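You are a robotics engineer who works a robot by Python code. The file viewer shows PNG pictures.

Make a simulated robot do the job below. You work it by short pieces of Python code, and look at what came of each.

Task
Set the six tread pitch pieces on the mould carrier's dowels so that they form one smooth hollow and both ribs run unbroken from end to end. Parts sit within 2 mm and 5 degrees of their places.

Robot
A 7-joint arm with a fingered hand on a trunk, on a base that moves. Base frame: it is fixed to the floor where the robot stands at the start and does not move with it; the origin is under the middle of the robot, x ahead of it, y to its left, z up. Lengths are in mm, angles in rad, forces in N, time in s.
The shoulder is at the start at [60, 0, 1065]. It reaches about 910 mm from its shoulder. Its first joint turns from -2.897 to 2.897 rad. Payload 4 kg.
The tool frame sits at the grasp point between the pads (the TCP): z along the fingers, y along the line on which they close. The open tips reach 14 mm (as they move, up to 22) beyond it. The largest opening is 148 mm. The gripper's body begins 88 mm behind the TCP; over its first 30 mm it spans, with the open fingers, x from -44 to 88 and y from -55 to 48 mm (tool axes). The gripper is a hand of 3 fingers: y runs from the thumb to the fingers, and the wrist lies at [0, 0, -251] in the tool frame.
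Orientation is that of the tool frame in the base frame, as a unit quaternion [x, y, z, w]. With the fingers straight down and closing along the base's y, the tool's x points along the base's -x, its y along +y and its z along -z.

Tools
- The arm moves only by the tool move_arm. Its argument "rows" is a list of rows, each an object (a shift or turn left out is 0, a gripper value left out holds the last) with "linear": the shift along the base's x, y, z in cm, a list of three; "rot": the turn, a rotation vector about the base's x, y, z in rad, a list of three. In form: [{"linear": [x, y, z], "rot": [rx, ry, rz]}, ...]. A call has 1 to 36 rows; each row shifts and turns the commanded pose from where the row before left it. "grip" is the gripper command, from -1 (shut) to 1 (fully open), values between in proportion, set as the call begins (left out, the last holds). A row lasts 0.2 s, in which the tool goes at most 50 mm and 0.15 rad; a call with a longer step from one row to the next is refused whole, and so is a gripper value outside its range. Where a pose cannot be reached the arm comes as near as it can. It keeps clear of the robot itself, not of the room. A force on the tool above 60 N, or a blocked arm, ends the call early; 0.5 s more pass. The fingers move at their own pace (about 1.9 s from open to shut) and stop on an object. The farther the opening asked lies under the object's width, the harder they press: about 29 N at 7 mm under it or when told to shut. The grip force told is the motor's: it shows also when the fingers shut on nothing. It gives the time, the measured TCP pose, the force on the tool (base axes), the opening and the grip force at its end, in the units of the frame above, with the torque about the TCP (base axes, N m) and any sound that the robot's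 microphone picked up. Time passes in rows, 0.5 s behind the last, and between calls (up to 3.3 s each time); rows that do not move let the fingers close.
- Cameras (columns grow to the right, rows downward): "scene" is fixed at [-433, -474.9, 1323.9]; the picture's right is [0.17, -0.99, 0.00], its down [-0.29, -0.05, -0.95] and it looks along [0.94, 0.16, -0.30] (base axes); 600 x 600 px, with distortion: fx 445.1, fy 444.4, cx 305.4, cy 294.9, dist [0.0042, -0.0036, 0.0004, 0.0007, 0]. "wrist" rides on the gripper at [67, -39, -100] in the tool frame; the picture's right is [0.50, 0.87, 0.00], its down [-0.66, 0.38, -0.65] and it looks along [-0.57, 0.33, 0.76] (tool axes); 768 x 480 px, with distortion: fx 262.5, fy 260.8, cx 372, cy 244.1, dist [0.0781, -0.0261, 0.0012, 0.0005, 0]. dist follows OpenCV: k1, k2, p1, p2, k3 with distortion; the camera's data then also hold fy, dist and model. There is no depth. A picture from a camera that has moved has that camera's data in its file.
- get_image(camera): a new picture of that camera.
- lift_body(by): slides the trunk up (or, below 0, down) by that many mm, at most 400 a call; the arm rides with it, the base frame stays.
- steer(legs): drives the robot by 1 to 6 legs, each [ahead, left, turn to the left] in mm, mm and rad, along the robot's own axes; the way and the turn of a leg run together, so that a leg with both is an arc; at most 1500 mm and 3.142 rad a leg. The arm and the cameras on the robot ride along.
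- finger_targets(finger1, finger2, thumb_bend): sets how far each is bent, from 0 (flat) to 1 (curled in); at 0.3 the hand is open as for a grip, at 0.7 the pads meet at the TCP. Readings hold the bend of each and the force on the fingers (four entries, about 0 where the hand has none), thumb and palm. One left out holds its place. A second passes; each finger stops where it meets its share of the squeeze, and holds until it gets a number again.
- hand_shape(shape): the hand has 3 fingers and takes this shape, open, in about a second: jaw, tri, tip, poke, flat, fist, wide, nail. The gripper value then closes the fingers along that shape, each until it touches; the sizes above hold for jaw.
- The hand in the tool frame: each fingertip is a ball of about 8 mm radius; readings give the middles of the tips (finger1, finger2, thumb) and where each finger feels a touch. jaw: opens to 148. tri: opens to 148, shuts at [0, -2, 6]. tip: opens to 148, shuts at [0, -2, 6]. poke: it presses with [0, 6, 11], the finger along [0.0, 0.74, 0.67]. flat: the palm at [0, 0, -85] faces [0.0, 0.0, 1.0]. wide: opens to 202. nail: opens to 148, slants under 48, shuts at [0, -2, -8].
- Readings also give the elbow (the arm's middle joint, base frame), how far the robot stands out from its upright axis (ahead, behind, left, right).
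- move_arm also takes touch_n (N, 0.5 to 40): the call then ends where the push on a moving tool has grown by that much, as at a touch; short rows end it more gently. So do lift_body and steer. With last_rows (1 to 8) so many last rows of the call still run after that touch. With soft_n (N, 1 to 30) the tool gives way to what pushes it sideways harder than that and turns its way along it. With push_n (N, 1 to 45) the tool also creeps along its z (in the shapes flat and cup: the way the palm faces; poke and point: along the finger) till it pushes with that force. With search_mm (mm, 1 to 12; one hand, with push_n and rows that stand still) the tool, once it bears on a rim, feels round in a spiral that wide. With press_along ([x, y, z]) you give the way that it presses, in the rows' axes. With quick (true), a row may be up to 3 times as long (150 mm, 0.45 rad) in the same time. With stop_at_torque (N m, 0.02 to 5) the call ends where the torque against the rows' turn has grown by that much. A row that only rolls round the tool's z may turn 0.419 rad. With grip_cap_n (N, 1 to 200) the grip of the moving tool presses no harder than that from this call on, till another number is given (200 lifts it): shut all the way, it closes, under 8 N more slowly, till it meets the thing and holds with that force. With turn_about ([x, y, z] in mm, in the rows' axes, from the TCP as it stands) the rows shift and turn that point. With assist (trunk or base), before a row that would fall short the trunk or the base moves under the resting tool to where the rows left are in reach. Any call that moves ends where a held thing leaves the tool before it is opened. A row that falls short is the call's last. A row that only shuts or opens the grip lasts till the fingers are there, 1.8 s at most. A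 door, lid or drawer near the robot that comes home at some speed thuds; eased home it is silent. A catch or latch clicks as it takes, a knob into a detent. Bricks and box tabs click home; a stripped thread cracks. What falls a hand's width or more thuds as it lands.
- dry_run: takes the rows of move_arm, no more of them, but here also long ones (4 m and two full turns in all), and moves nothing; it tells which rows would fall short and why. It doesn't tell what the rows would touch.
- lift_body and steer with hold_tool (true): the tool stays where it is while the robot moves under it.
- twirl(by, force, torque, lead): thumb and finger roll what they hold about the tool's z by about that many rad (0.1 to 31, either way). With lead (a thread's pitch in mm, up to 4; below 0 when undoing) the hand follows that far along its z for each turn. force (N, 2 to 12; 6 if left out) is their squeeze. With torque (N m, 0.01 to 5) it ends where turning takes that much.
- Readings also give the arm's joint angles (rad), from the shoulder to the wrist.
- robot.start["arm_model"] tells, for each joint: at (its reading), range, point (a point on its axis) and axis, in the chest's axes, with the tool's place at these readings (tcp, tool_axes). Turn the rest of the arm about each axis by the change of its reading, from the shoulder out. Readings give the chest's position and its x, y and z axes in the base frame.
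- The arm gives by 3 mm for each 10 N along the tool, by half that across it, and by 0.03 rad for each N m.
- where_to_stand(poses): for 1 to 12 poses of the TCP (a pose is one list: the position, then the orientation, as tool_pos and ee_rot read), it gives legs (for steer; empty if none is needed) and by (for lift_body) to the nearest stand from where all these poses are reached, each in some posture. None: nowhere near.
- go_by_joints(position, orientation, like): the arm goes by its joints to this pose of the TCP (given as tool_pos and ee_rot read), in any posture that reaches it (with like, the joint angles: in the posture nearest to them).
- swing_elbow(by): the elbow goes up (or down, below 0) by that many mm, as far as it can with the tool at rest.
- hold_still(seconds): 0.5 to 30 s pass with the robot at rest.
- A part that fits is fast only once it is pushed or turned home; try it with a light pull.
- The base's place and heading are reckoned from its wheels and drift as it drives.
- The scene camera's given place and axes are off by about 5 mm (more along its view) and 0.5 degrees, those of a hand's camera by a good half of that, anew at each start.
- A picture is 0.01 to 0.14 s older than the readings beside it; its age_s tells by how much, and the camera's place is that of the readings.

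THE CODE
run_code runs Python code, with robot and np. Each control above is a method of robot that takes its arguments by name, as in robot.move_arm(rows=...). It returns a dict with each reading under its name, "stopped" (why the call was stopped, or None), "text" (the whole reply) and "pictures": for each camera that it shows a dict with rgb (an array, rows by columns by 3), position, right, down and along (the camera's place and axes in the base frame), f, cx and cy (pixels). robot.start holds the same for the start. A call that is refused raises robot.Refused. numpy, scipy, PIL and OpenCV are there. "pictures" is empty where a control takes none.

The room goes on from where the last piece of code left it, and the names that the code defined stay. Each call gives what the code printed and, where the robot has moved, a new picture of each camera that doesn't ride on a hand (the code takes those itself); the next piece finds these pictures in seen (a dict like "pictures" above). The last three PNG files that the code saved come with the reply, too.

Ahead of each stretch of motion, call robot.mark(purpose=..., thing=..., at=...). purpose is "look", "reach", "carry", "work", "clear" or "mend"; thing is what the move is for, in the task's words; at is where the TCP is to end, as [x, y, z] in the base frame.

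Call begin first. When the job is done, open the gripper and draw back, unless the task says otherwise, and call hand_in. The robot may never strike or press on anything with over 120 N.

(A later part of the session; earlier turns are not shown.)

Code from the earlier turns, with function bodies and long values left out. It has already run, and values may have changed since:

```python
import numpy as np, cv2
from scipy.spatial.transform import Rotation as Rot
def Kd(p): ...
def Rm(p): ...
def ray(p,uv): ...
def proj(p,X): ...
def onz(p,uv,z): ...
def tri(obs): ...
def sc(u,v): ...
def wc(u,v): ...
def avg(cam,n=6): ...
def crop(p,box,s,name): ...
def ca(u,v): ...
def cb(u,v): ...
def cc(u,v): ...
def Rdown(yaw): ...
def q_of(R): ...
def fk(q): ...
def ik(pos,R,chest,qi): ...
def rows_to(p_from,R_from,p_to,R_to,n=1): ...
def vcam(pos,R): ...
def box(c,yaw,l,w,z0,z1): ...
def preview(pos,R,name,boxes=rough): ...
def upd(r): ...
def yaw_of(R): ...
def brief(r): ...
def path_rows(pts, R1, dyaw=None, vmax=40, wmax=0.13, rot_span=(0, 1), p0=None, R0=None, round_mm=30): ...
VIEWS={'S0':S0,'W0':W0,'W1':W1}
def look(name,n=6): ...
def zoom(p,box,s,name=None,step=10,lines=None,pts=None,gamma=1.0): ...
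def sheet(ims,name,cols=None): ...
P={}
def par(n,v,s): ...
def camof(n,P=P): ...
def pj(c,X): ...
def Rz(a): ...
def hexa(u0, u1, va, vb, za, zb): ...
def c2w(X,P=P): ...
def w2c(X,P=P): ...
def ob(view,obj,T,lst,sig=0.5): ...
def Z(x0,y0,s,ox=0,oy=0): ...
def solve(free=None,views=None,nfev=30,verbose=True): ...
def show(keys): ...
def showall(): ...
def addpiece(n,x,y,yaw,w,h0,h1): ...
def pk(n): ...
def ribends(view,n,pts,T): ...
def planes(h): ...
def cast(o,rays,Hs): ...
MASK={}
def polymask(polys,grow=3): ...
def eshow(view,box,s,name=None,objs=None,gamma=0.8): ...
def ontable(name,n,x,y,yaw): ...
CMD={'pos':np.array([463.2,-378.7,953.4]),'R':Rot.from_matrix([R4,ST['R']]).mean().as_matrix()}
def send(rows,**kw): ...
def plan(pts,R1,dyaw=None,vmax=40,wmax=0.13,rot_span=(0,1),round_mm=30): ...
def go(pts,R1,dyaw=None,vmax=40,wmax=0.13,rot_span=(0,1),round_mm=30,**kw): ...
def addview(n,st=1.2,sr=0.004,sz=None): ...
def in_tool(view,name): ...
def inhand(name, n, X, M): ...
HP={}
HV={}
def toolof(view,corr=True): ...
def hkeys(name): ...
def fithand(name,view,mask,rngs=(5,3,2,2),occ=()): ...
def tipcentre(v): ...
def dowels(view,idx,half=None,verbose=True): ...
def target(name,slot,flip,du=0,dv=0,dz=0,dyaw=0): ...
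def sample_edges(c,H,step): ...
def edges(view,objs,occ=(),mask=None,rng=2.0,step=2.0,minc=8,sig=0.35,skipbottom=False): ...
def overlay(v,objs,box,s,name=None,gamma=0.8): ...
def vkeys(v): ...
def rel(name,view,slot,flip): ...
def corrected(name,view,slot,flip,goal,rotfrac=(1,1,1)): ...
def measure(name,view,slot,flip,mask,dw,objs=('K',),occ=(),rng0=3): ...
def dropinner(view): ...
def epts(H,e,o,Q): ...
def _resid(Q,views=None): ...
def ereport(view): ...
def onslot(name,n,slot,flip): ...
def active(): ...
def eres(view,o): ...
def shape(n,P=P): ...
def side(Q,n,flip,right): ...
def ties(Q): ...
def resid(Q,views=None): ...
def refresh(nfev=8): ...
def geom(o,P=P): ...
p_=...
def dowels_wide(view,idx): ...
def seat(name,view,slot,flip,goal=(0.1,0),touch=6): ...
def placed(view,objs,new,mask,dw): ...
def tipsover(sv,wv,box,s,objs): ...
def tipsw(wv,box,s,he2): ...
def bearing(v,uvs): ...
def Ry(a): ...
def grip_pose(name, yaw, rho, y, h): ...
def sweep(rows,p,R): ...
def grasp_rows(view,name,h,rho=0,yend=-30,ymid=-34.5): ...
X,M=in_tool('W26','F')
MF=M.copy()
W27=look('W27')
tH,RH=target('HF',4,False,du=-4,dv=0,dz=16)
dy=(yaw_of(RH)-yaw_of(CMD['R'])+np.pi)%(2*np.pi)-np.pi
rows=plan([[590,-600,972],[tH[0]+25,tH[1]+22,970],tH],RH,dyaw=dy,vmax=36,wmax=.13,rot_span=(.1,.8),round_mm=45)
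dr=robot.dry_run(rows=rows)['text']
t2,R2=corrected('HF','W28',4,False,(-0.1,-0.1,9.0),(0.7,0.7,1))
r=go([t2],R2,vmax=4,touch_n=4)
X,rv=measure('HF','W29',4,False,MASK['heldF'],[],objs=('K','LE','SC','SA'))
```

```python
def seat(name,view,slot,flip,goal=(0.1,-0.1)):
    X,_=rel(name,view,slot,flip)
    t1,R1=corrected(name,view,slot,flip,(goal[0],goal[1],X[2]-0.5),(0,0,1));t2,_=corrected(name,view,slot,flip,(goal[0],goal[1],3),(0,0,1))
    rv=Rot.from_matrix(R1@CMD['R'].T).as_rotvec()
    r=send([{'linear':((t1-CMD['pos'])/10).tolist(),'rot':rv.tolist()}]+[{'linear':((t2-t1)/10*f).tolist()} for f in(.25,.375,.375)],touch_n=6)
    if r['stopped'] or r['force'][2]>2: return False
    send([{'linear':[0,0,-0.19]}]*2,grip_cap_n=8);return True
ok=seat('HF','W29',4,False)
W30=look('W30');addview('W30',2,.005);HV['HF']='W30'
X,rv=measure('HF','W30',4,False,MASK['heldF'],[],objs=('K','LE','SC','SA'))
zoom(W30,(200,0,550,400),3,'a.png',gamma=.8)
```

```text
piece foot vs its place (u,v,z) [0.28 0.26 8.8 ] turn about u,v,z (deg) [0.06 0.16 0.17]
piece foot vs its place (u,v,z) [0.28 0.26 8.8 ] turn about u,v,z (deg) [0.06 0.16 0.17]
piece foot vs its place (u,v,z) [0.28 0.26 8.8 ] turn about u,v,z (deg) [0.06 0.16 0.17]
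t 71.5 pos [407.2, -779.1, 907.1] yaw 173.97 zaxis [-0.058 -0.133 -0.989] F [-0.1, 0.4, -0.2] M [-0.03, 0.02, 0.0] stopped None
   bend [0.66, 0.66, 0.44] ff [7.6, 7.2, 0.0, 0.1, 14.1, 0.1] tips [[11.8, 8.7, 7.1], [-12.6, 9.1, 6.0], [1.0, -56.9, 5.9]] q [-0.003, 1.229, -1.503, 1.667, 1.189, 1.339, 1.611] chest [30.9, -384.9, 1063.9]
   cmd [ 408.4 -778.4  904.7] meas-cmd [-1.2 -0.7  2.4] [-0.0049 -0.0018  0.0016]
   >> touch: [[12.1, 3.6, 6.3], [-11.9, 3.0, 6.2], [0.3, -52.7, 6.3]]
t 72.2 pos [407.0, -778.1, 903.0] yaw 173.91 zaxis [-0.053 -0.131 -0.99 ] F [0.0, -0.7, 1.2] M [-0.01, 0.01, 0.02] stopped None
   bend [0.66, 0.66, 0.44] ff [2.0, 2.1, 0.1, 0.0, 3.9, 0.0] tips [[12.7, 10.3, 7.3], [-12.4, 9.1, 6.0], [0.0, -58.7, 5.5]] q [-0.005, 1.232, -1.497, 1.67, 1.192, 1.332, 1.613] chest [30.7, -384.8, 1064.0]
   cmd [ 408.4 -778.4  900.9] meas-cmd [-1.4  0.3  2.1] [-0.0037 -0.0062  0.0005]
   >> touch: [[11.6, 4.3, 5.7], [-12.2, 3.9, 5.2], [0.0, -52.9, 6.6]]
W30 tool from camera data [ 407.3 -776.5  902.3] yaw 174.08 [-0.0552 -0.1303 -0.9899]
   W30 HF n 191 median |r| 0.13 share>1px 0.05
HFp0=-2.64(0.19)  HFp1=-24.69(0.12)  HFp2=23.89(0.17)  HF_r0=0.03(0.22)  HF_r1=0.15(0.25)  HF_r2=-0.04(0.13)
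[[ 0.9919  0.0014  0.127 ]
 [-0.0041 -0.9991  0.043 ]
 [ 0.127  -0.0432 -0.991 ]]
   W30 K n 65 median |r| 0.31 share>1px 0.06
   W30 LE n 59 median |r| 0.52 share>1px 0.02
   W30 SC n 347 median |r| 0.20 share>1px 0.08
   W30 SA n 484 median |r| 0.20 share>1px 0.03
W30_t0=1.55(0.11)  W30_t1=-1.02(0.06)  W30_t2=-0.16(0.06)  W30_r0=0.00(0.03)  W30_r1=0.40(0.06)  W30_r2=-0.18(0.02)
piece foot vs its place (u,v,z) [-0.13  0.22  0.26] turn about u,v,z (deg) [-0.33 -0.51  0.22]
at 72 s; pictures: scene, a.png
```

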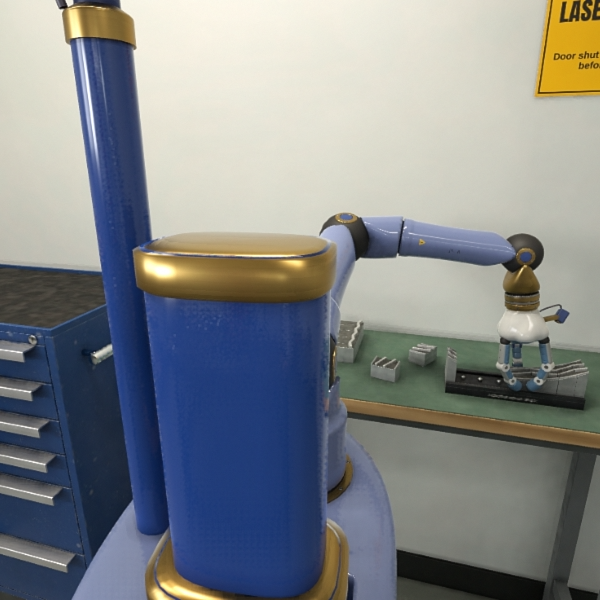

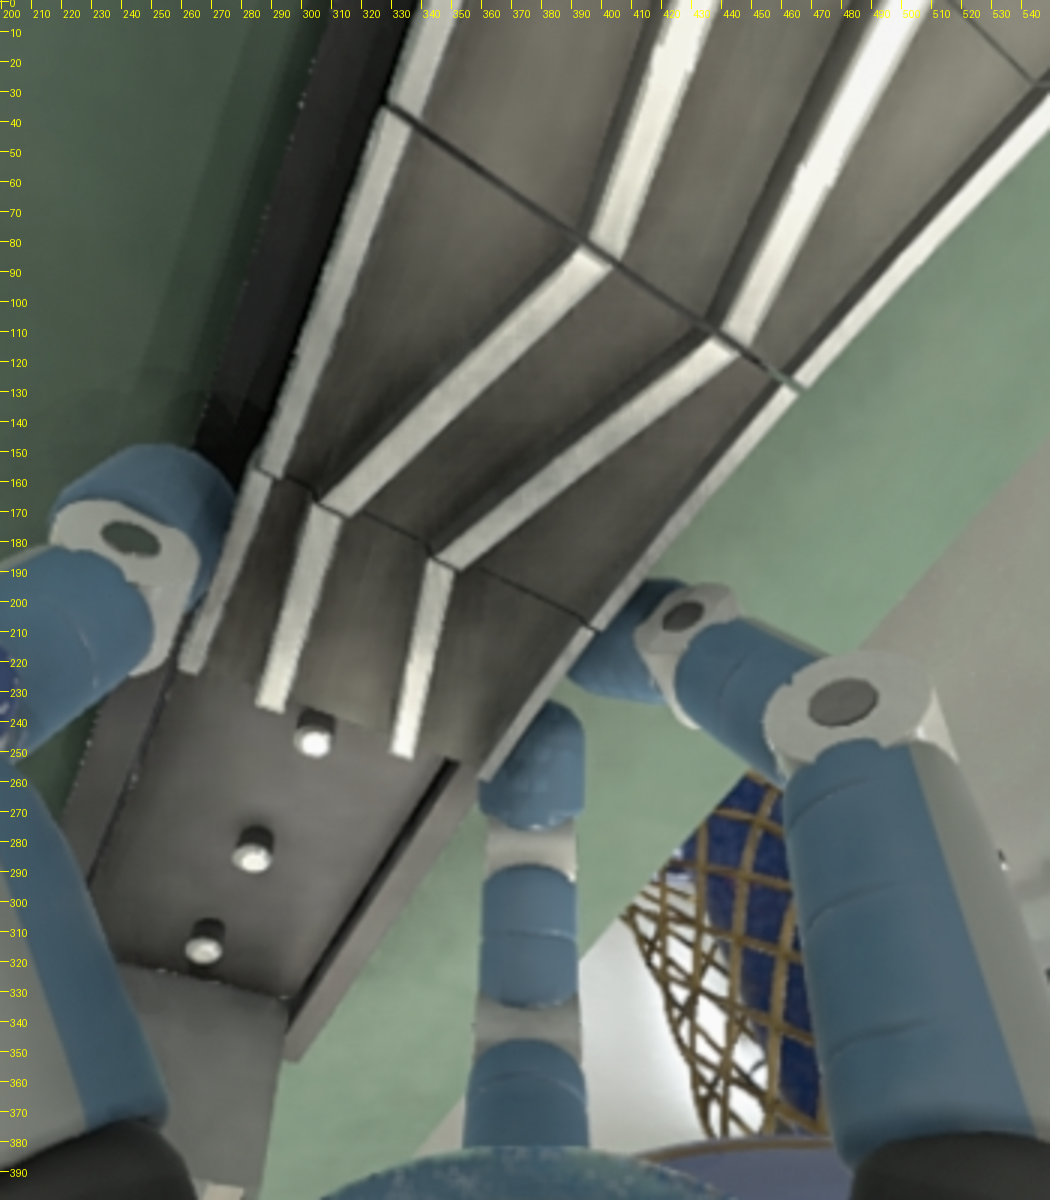

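```python
def release(new,n,slot,flip,objs,view,nxt=0.56):
    p0=CMD['pos'].copy()
    robot.mark(purpose='clear',thing='tread pitch piece',at=(p0+[0,0,45]).round(0).tolist())
    r=upd(robot.finger_targets(finger1=nxt,finger2=nxt,thumb_bend=0.35));brief(r);print(r.get('touch'),[l for l in r['text'].split('\n') if 'sound' in l or 'heard' in l])
    ey=CMD['R'][:,1]*[1,1,0]
    r=send(plan([p0+1.5*ey+[0,0,4],p0+2*ey+[0,0,45]],CMD['R'],vmax=18,round_mm=2),grip_cap_n=16)
    look(view);addview(view,2,.005);onslot(new,n,slot,flip)
    placed(view,objs+[new],[new],MASK['rel3'],[])
MASK['rel3']=MASK['rel']|polymask([[(412,195),(425,172),(480,170),(500,195),(555,205),(570,250),(500,250),(440,220)],[(353,260),(371,250),(390,260),(394,385),(350,385)],[(172,160),(182,135),(207,124),(233,135),(240,158),(228,205),(196,248)]],3)
release('SF','F',4,False,['K','LE','SC','SA'],'W31')
zoom(VIEWS['W31'],(150,0,600,400),3,'a.png',gamma=.8)
yawE=P['Eyaw']-np.pi/2;tE,RE_=grip_pose('E',yawE,0,-33,62);dyE=(yawE-yaw_of(CMD['R'])+np.pi)%(2*np.pi)-np.pi
rows2=plan([[428,-745,975],[505,-622,972],tE],RE_,dyaw=dyE,vmax=38,rot_span=(.05,.9),round_mm=40)
print(np.degrees(dyE),tE,len(rows2),robot.dry_run(rows=rows2+[{'linear':[0,0,-4.2]}])['text'])
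```

```text
t 73.5 pos [408.0, -777.3, 902.3] yaw 174.07 zaxis [-0.055 -0.133 -0.99 ] F [0.3, 0.4, -0.3] M [-0.01, -0.02, 0.03] stopped None
   bend [0.61, 0.62, 0.39] ff [0.0, 0.0, 0.0, 0.0, 0.1, 0.1] tips [[21.2, 13.3, 4.7], [-19.4, 13.2, 4.8], [-0.2, -70.1, 5.6]] q [-0.005, 1.232, -1.496, 1.67, 1.194, 1.332, 1.611] chest [30.8, -384.8, 1063.9]
None []
t 74.8 pos [405.1, -778.8, 948.5] yaw 174.07 zaxis [-0.055 -0.133 -0.99 ] F [0.2, -0.5, -0.2] M [-0.01, 0.03, -0.03] stopped None
   bend [0.56, 0.56, 0.36] ff [0.1, 0.0, 0.1, 0.0, 0.1, 0.1] tips [[28.4, 16.6, 5.1], [-28.5, 18.1, 6.7], [-0.1, -77.4, 6.1]] q [-0.005, 1.183, -1.566, 1.63, 1.138, 1.407, 1.623] chest [30.6, -383.7, 1063.0]
   cmd [ 406.4 -778.2  945.9] meas-cmd [-1.3 -0.6  2.6] [-0.0049 -0.0045  0.0033]
W31 tool from camera data [ 405.  -778.4  946.5] yaw 174.08 [-0.054  -0.1319 -0.9898]
   W31 K n 113 median |r| 0.29 share>1px 0.08
   W31 LE n 106 median |r| 0.15 share>1px 0.00
   W31 SC n 246 median |r| 0.16 share>1px 0.01
   W31 SA n 168 median |r| 0.16 share>1px 0.00
   W31 SF n 139 median |r| 0.10 share>1px 0.02
SFu=-0.36(0.16)  SFv=0.49(0.06)  SFz=0.44(0.30)  SFyaw=0.44(0.16)
-28.945343186517512 [ 531.25672237 -582.51586681  928.83729372] 9 every row is in reach
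fingertips at the last pose, as now bent (base frame): [[500.0, -597.0, 882.0], [533.0, -550.0, 882.0], [594.0, -627.0, 882.0]]
at 75 s; pictures: scene, a.png
```

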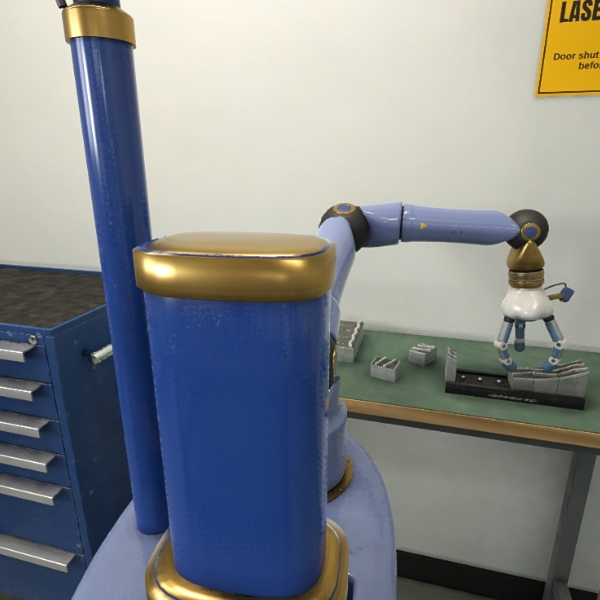

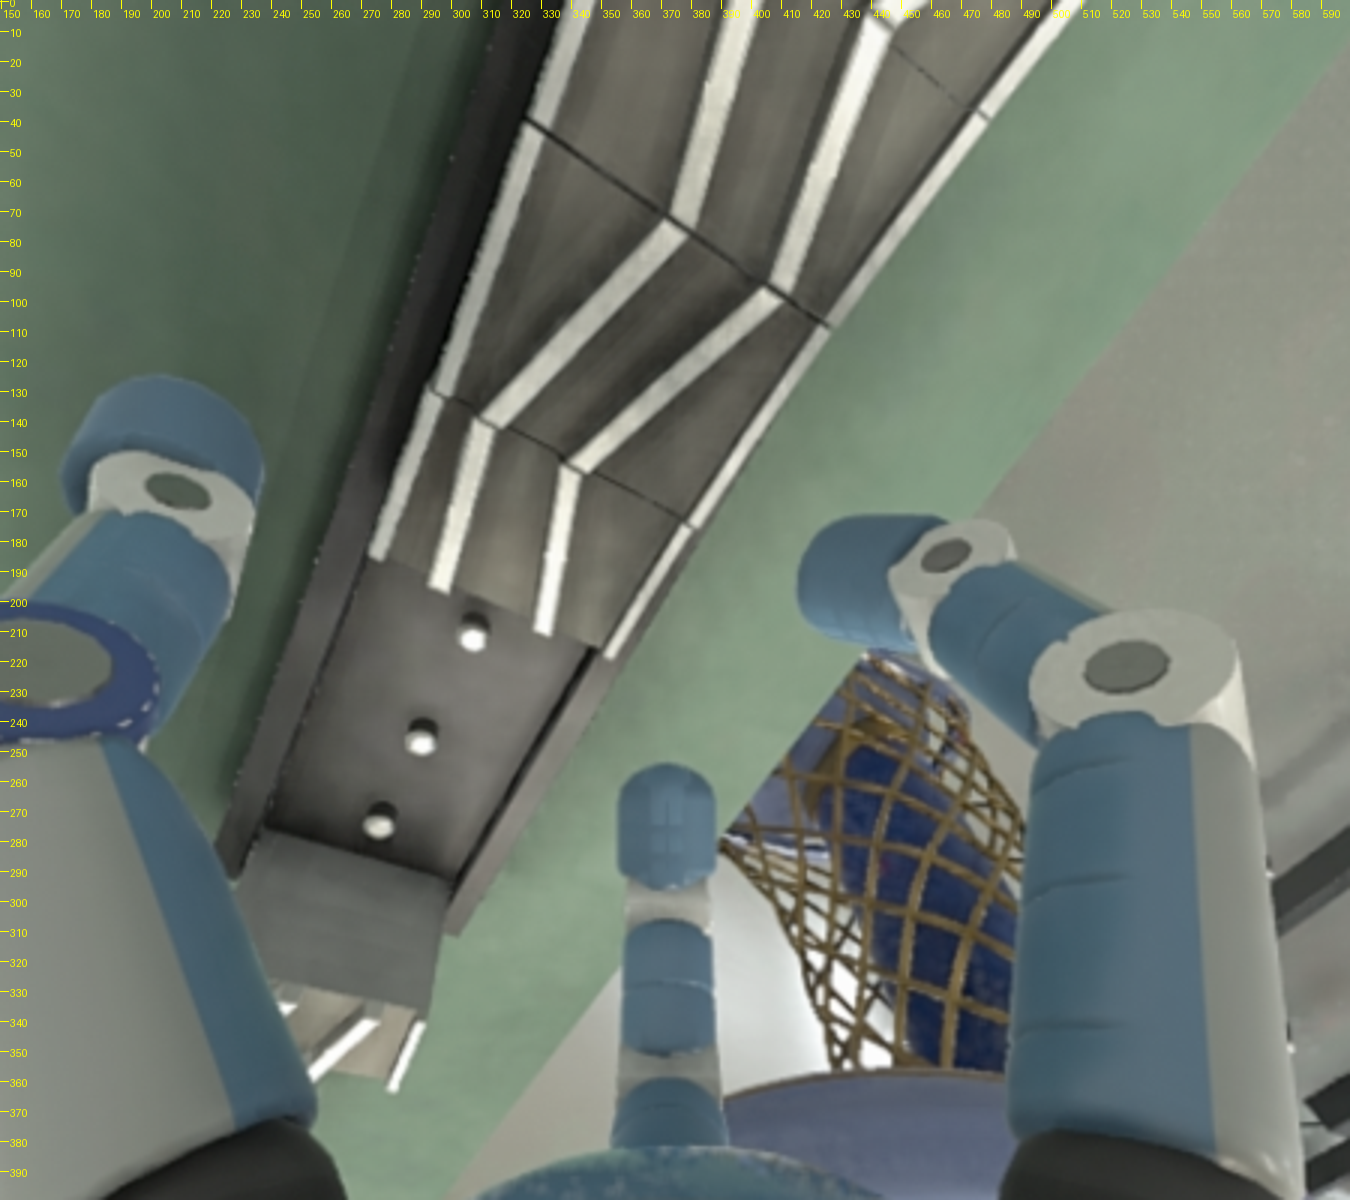

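```python
robot.mark(purpose='reach',thing='tread pitch piece',at=grip_pose('E',yawE,0,-29.5,20)[0].round(0).tolist())
r=send(plan([[428,-745,977],[508,-618,975],tE],RE_,dyaw=dyE,vmax=36,rot_span=(.05,.9),round_mm=40))
r=upd(robot.finger_targets(finger1=0.668,finger2=0.668));brief(r)
W32=look('W32');addview('W32',2,.005)
for rg in(4,2.5,2):
    edges('W32',['E'],mask=MASK['pre4'],rng=rg);solve(free=vkeys('W32')+['Ex','Ey','Eyaw'],views=['W32','W3','W4','W25'],verbose=False)
ereport('W32');show(pk('E'));show(vkeys('W32'))
overlay('W32',['F','D','E'],(0,0,768,480),2,'a.png')
```

```text
t 77.2 pos [530.7, -581.1, 929.2] yaw 144.77 zaxis [ 0.005  0.003 -1.   ] F [-0.2, 0.7, 0.6] M [0.0, -0.01, 0.02] stopped None
   bend [0.56, 0.56, 0.36] ff [0.1, 0.1, 0.0, 0.0, 0.1, 0.0] tips [[28.4, 16.6, 5.1], [-28.8, 17.1, 5.9], [-0.1, -77.4, 6.1]] q [-0.433, 1.264, -1.607, 1.681, 1.267, 1.574, 2.498] chest [30.7, -383.8, 1064.9]
   cmd [ 531.3 -582.5  928.8] meas-cmd [-0.6  1.4  0.4] [ 0.0028 -0.0053 -0.0031]
t 78.2 pos [530.6, -581.3, 929.6] yaw 144.77 zaxis [ 0.005  0.003 -1.   ] F [-0.2, 0.4, -0.9] M [-0.01, -0.01, -0.03] stopped None
   bend [0.65, 0.65, 0.36] ff [0.0, 0.0, 0.0, 0.0, 0.0, 0.0] tips [[14.9, 7.8, 5.9], [-14.5, 8.7, 5.8], [-0.1, -77.4, 6.1]] q [-0.431, 1.262, -1.609, 1.681, 1.265, 1.574, 2.496] chest [30.7, -383.7, 1064.9]
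W32 tool from camera data [ 531.2 -580.5  928.1] yaw 144.77 [ 0.0057  0.0056 -1.    ]
   W32 E n 219 median |r| 0.16 share>1px 0.01
Ex=558.26(0.06)  Ey=-601.50(0.08)  Eyaw=-125.11(0.15)  Ew=41.43(0.08)  Eh0=25.85(0.18)  Eh1=29.37(0.19)  Ea0=-12.91(0.13)  Ea1=-2.26(0.15)  Eb0=9.98(0.16)  Eb1=16.86(0.16)
W32_t0=-1.45(0.53)  W32_t1=0.31(0.44)  W32_t2=-0.43(0.26)  W32_r0=-0.23(0.16)  W32_r1=-0.42(0.18)  W32_r2=0.08(0.17)
at 78 s; pictures: scene, a.png
```

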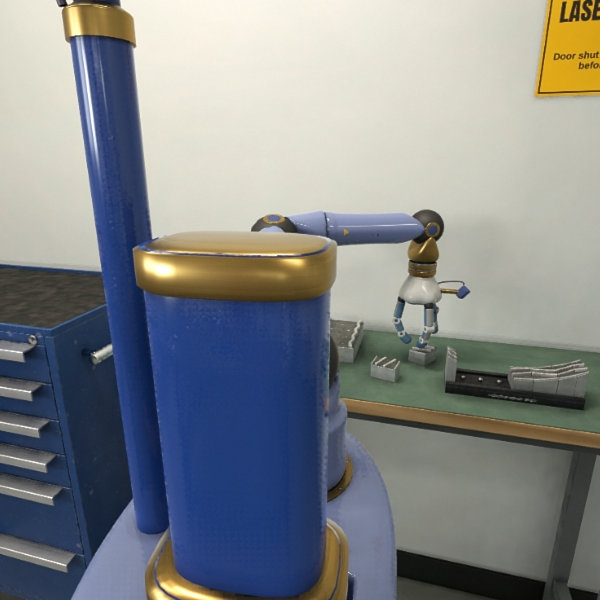

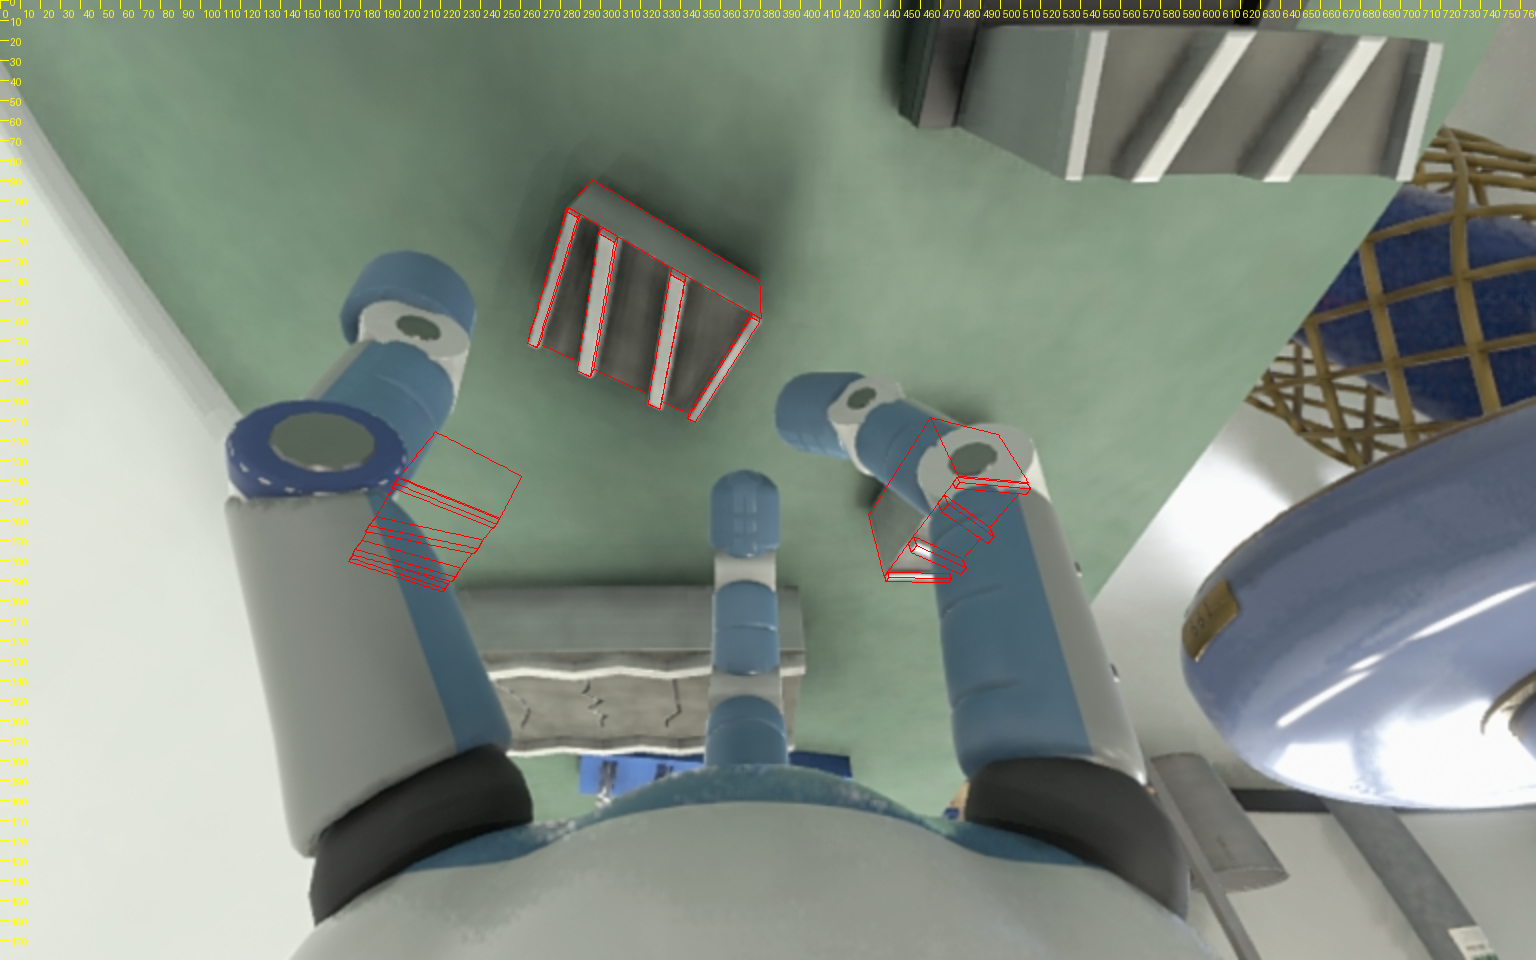

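```python
def pick(name,hover,vg,vl,hn,h,at,lift=((0,0.1),(0,0.6),(0,1.0),(0,0.9)),mask='held3'):
    r=send(grasp_rows(hover,name,h),touch_n=4)
    look(vg);addview(vg,2,.005)
    for rg in(4,2,2):
        edges(vg,[name],mask=MASK['pre4'],rng=rg);solve(free=vkeys(vg),views=[vg],verbose=False)
    ereport(vg);X,M=in_tool(vg,name);print(X.round(1))
    t,R=toolof(vg);tp=np.array([(t+R@x-[P[name+'x'],P[name+'y'],P['zt']])@Rz(P[name+'yaw']) for x in VIEWS[vg]['tips']]);print('tips on piece',tp.round(1).tolist())
    if r['stopped'] or abs(tp[2,0])>2.2 or abs(tp[2,2]-h)>2.5 or not 34<abs(tp[0,1])<41:
        overlay(vg,[name],(150,80,500,320),4,'a.png');print('NOT closing');return
    r=upd(robot.finger_targets(thumb_bend=0.47));brief(r)
    robot.mark(purpose='carry',thing='tread pitch piece',at=at)
    r=send([{'linear':[x,0,z]} for x,z in lift])
    look(vl);addview(vl,2,.005)
    inhand(hn,name[0],[X[0],tipcentre(VIEWS[vl])-0.8,X[2]-1.2],Rot.from_rotvec([0.043,0,0]).as_matrix()@M);fithand(hn,vl,MASK[mask])
    overlay(vl,[hn],(180,100,480,320),5,'a.png')
pick('E','W32','W33','W34','HE',20,[459,-745,902])
```

```text
t 80.3 pos [535.0, -586.1, 889.2] yaw 144.87 zaxis [-0.016  0.001 -1.   ] F [-0.3, 0.3, 0.4] M [0.0, -0.01, -0.03] stopped None
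   bend [0.66, 0.66, 0.36] ff [0.0, 0.0, 0.0, 0.0, 0.1, 0.0] tips [[13.3, 8.5, 5.7], [-12.8, 7.8, 5.9], [-0.1, -77.4, 6.1]] q [-0.41, 1.33, -1.552, 1.676, 1.319, 1.531, 2.492] chest [30.7, -383.3, 1064.7]
   cmd [ 534.6 -586.1  888.3] meas-cmd [0.4 0.  0.9] [ 0.0022  0.003  -0.002 ]
W33 tool from camera data [ 533.6 -586.   887.1] yaw 144.93 [-0.0142  0.0025 -0.9999]
   W33 E n 229 median |r| 0.27 share>1px 0.02
[ -0.5 -29.   25.1]
tips on piece [[13.6, -37.3, 19.9], [-12.5, -36.6, 19.5], [0.3, 48.6, 18.5]]
t 81.6 pos [535.1, -586.2, 889.5] yaw 144.87 zaxis [-0.013 -0.    -1.   ] F [0.3, 0.0, 0.2] M [-0.04, -0.01, -0.03] stopped None
   bend [0.65, 0.65, 0.45] ff [4.8, 5.2, 0.0, 0.1, 10.8, 0.0] tips [[13.5, 11.5, 5.4], [-13.5, 11.1, 7.1], [0.4, -56.0, 6.1]] q [-0.41, 1.33, -1.552, 1.676, 1.319, 1.531, 2.492] chest [30.7, -383.3, 1064.7]
t 82.8 pos [533.2, -585.4, 915.4] yaw 144.87 zaxis [-0.013 -0.    -1.   ] F [-0.7, 0.0, -1.6] M [0.03, 0.03, 0.0] stopped None
   bend [0.65, 0.65, 0.45] ff [7.8, 7.7, 0.1, 0.1, 15.5, 0.0] tips [[13.2, 9.4, 7.2], [-13.0, 9.2, 6.6], [0.4, -56.0, 6.1]] q [-0.41, 1.286, -1.581, 1.655, 1.274, 1.562, 2.506] chest [30.7, -383.2, 1064.7]
   cmd [ 534.6 -586.1  914.3] meas-cmd [-1.4  0.7  1.1] [ 0.0013  0.0003 -0.002 ]
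   >> touch: [[12.7, 4.4, 6.9], [-12.8, 5.4, 7.3], [-0.6, -51.3, 5.7]]
W34 tool from camera data [ 533.2 -586.7  913.3] yaw 144.89 [-0.0145  0.002  -0.9999]
   W34 HE n 362 median |r| 0.22 share>1px 0.01
HEp0=-0.90(0.08)  HEp1=-24.23(0.08)  HEp2=25.38(0.11)  HE_r0=1.26(0.15)  HE_r1=0.11(0.10)  HE_r2=0.09(0.08)
[[ 1.000e+00  7.000e-04  3.900e-03]
 [ 4.000e-04 -9.972e-01  7.540e-02]
 [ 3.900e-03 -7.540e-02 -9.971e-01]]
at 83 s; pictures: scene, a.png
```

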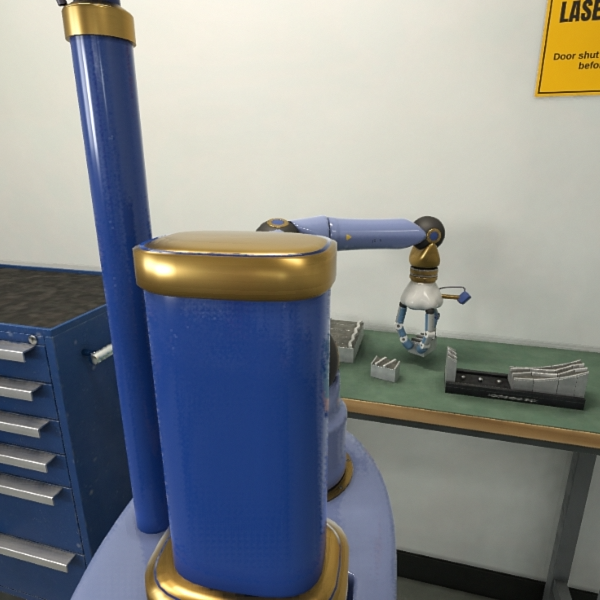

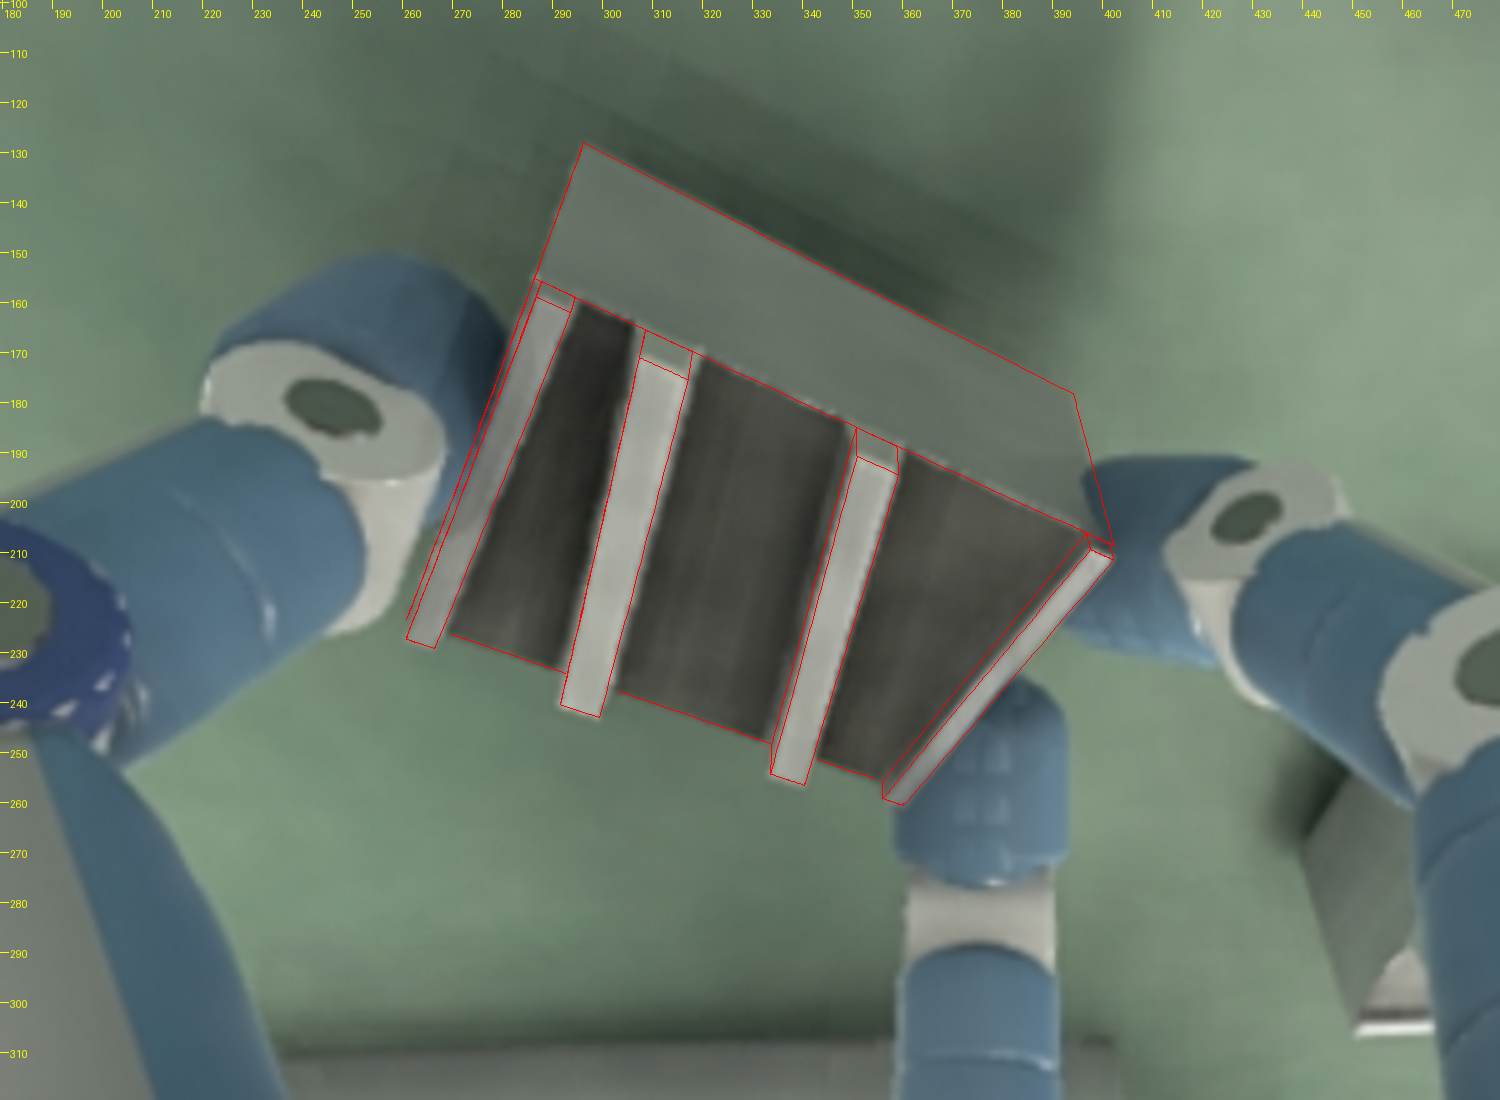

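```python
tH,RH=target('HE',3,True,du=-4.5,dv=0.5,dz=16);dy=(yaw_of(RH)-yaw_of(CMD['R']))%(2*np.pi);print(tH,np.degrees(dy))
rows=plan([[530,-610,978],[tH[0]+18,tH[1]+12,975],tH],RH,dyaw=dy,vmax=36,wmax=.148,rot_span=(.0,.86),round_mm=40)
dr=robot.dry_run(rows=rows)['text'];print(len(rows),dr)
p_,R_=CMD['pos'].copy(),CMD['R'].copy();hp,hM=HP['HE']();obst=[h for o in('LE','SF','SA','D') for h in geom(o)];mind=[]
def dist_to(pts,hs):
    return min(np.max(pts@planes(h)[0].T-planes(h)[1],axis=1).min() for h in hs)
body=np.concatenate([shape('E').reshape(-1,3)@hM.T+hp]);tips=np.array([[0,-56,6],[13,9,6],[-13,9,6],[26,16,-9],[-26,16,-9],[38,22,-41],[-38,22,-41]])
for w in rows:
    p_=p_+10*np.array(w['linear']);R_=Rot.from_rotvec(w['rot']).as_matrix()@R_;mind.append((round(dist_to(body@R_.T+p_,obst)),round(dist_to(tips@R_.T+p_,obst)-10)))
print(mind)
```

```text
[ 458.60097601 -738.94863497  920.08869656] 208.98449657885917
Traceback (most recent call last):
  File "code63", line 4, in <module>
    dr=robot.dry_run(rows=rows)['text'];print(len(rows),dr)
       ~~~~~~~~~~~~~^^^^^^^^^^^
Refused: the rows must be a list of 1 to 36 entries
at 83 s; pictures: none, as the robot has not moved
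```

```python
def plan_turn(pts,R1,dyaw,n,nrot,round_mm=40):
    for vm in np.arange(45,3,-0.1):
        rows=plan(pts,CMD['R'],dyaw=0,vmax=vm,round_mm=round_mm)
        if len(rows)>=n: break
    wgt=np.minimum(1,np.minimum(np.arange(1,nrot+1),np.arange(nrot,0,-1))/3.);a=np.r_[0,np.cumsum(wgt)/wgt.sum(),np.ones(len(rows)-nrot)]
    res=Rot.from_matrix(Rot.from_rotvec([0,0,-dyaw]).as_matrix()@R1@CMD['R'].T).as_rotvec()
    Rs=[Rot.from_rotvec([0,0,dyaw*k])*Rot.from_rotvec(res*k) for k in a]
    for i,w in enumerate(rows): w['rot']=(Rs[i+1]*Rs[i].inv()).as_rotvec().round(5).tolist()
    return rows
def clearance(rows,hn,n,objs):
    p_,R_=CMD['pos'].copy(),CMD['R'].copy();hp,hM=HP[hn]();obst=[h for o in objs for h in geom(o)];out=[]
    body=shape(n).reshape(-1,3)@hM.T+hp;tips=np.array([[0,-56,6],[13,9,6],[-13,9,6],[26,16,-9],[-26,16,-9],[38,22,-41],[-38,22,-41]])
    for w in rows:
        p_=p_+10*np.array(w['linear']);R_=Rot.from_rotvec(w['rot']).as_matrix()@R_;out.append((round(dist_to(body@R_.T+p_,obst)),round(dist_to(tips@R_.T+p_,obst)-9)))
    return out
def dist_to(pts,hs):
    return min(np.max(pts@planes(h)[0].T-planes(h)[1],axis=1).min() for h in hs)
rows=plan_turn([[530,-610,978],[tH[0]+18,tH[1]+12,975],tH],RH,dy,32,28)
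print(len(rows),max(np.linalg.norm(w['rot']) for w in rows),robot.dry_run(rows=rows)['text']);print(clearance(rows,'HE','E',('LE','SF','SA','D')))
```

```text
32 0.1403029810802322 every row is in reach
fingertips at the last pose, as now bent (base frame): [[470.0, -727.0, 915.0], [467.0, -753.0, 915.0], [403.0, -733.0, 911.0]]
[(42, 26), (40, 21), (37, 15), (34, 16), (36, 22), (40, 25), (44, 27), (47, 31), (51, 33), (42, 25), (32, 16), (22, 18), (21, 21), (17, 25), (17, 29), (23, 26), (17, 16), (9, 10), (15, 15), (12, 20), (15, 24), (16, 28), (18, 30), (28, 36), (22, 35), (17, 29), (11, 22), (9, 16), (8, 13), (6, 8), (5, 5), (5, 4)]
at 83 s; pictures: scene
```

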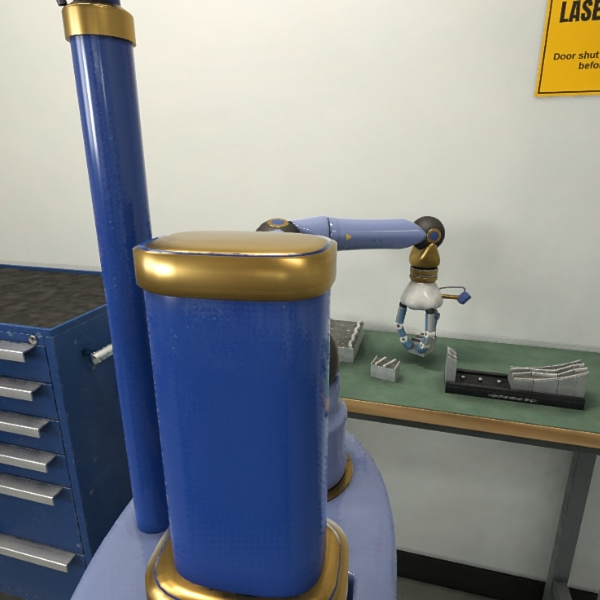

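```python
rows=plan_turn([[530,-610,986],[tH[0]+18,tH[1]+12,984],tH],RH,dy,32,28);print(clearance(rows,'HE','E',('LE','SF','SA','D')))
r=send(rows)
W35=look('W35');addview('W35',2,.005);HV['HE']='W35';dowels_wide('W35',[0,1])
X,rv=measure('HE','W35',3,True,MASK['heldF'],[0,1],objs=('K','RE','SC','SA','SF'))
overlay('W35',['K','LE','RE','SC','SA','SF','HE','DW'],(180,0,600,400),4,'a.png')
```

```text
[(42, 26), (40, 21), (37, 15), (35, 16), (36, 22), (40, 26), (43, 27), (47, 30), (50, 34), (44, 27), (34, 17), (23, 19), (21, 25), (19, 31), (25, 35), (29, 26), (16, 15), (17, 18), (20, 23), (19, 28), (22, 32), (23, 35), (23, 36), (30, 37), (25, 38), (19, 31), (13, 24), (9, 18), (7, 13), (6, 9), (5, 5), (5, 4)]
t 89.8 pos [458.1, -738.7, 920.5] yaw -6.17 zaxis [ 0.071 -0.004 -0.998] F [0.0, 0.5, -1.7] M [-0.02, -0.02, 0.01] stopped None
   bend [0.65, 0.65, 0.45] ff [7.6, 7.8, 0.0, 0.0, 15.4, 0.0] tips [[13.2, 9.4, 7.2], [-13.0, 9.2, 6.6], [0.4, -56.0, 6.1]] q [0.119, 0.824, -1.026, 1.614, 0.833, 1.131, -1.257] chest [30.2, -385.0, 1064.0]
   cmd [ 458.6 -739.   920.1] meas-cmd [-0.5  0.3  0.4] [ 0.0004  0.0049 -0.0024]
   >> touch: [[12.8, 3.9, 6.4], [-13.3, 3.8, 5.5], [-0.4, -51.1, 6.0]]
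W35 tool from camera data [ 458.6 -739.4  919.8] yaw -6.23 [ 0.07   -0.0049 -0.9975]
   W35 HE n 294 median |r| 0.18 share>1px 0.02
HEp0=-0.70(0.07)  HEp1=-24.43(0.09)  HEp2=25.11(0.13)  HE_r0=1.14(0.16)  HE_r1=0.16(0.10)  HE_r2=0.06(0.08)
[[ 1.000e+00  2.000e-04  2.900e-03]
 [-0.000e+00 -9.973e-01  7.340e-02]
 [ 2.900e-03 -7.340e-02 -9.973e-01]]
   W35 K n 127 median |r| 0.13 share>1px 0.02
   W35 RE n 23 median |r| 0.16 share>1px 0.00
   W35 SC n 32 median |r| 0.16 share>1px 0.00
   W35 SA n 150 median |r| 0.20 share>1px 0.00
   W35 SF n 60 median |r| 0.19 share>1px 0.00
W35_t0=0.65(0.32)  W35_t1=0.68(0.19)  W35_t2=-0.17(0.16)  W35_r0=0.08(0.06)  W35_r1=0.25(0.12)  W35_r2=-0.09(0.04)
  dowel 1 [392.1  61.2] pred [392.1  60.9] carrier uv [-8.988e+01  6.000e-02] size [7.4 7.9]
  dowel 2 [358.4 129.5] pred [357.8 129.5] carrier uv [-57.28   0.27] size [7.3 8.3]
piece foot vs its place (u,v,z) [-5.1   0.07 15.73] turn about u,v,z (deg) [-0.45  0.04 -0.26]
at 90 s; pictures: scene, a.png
```

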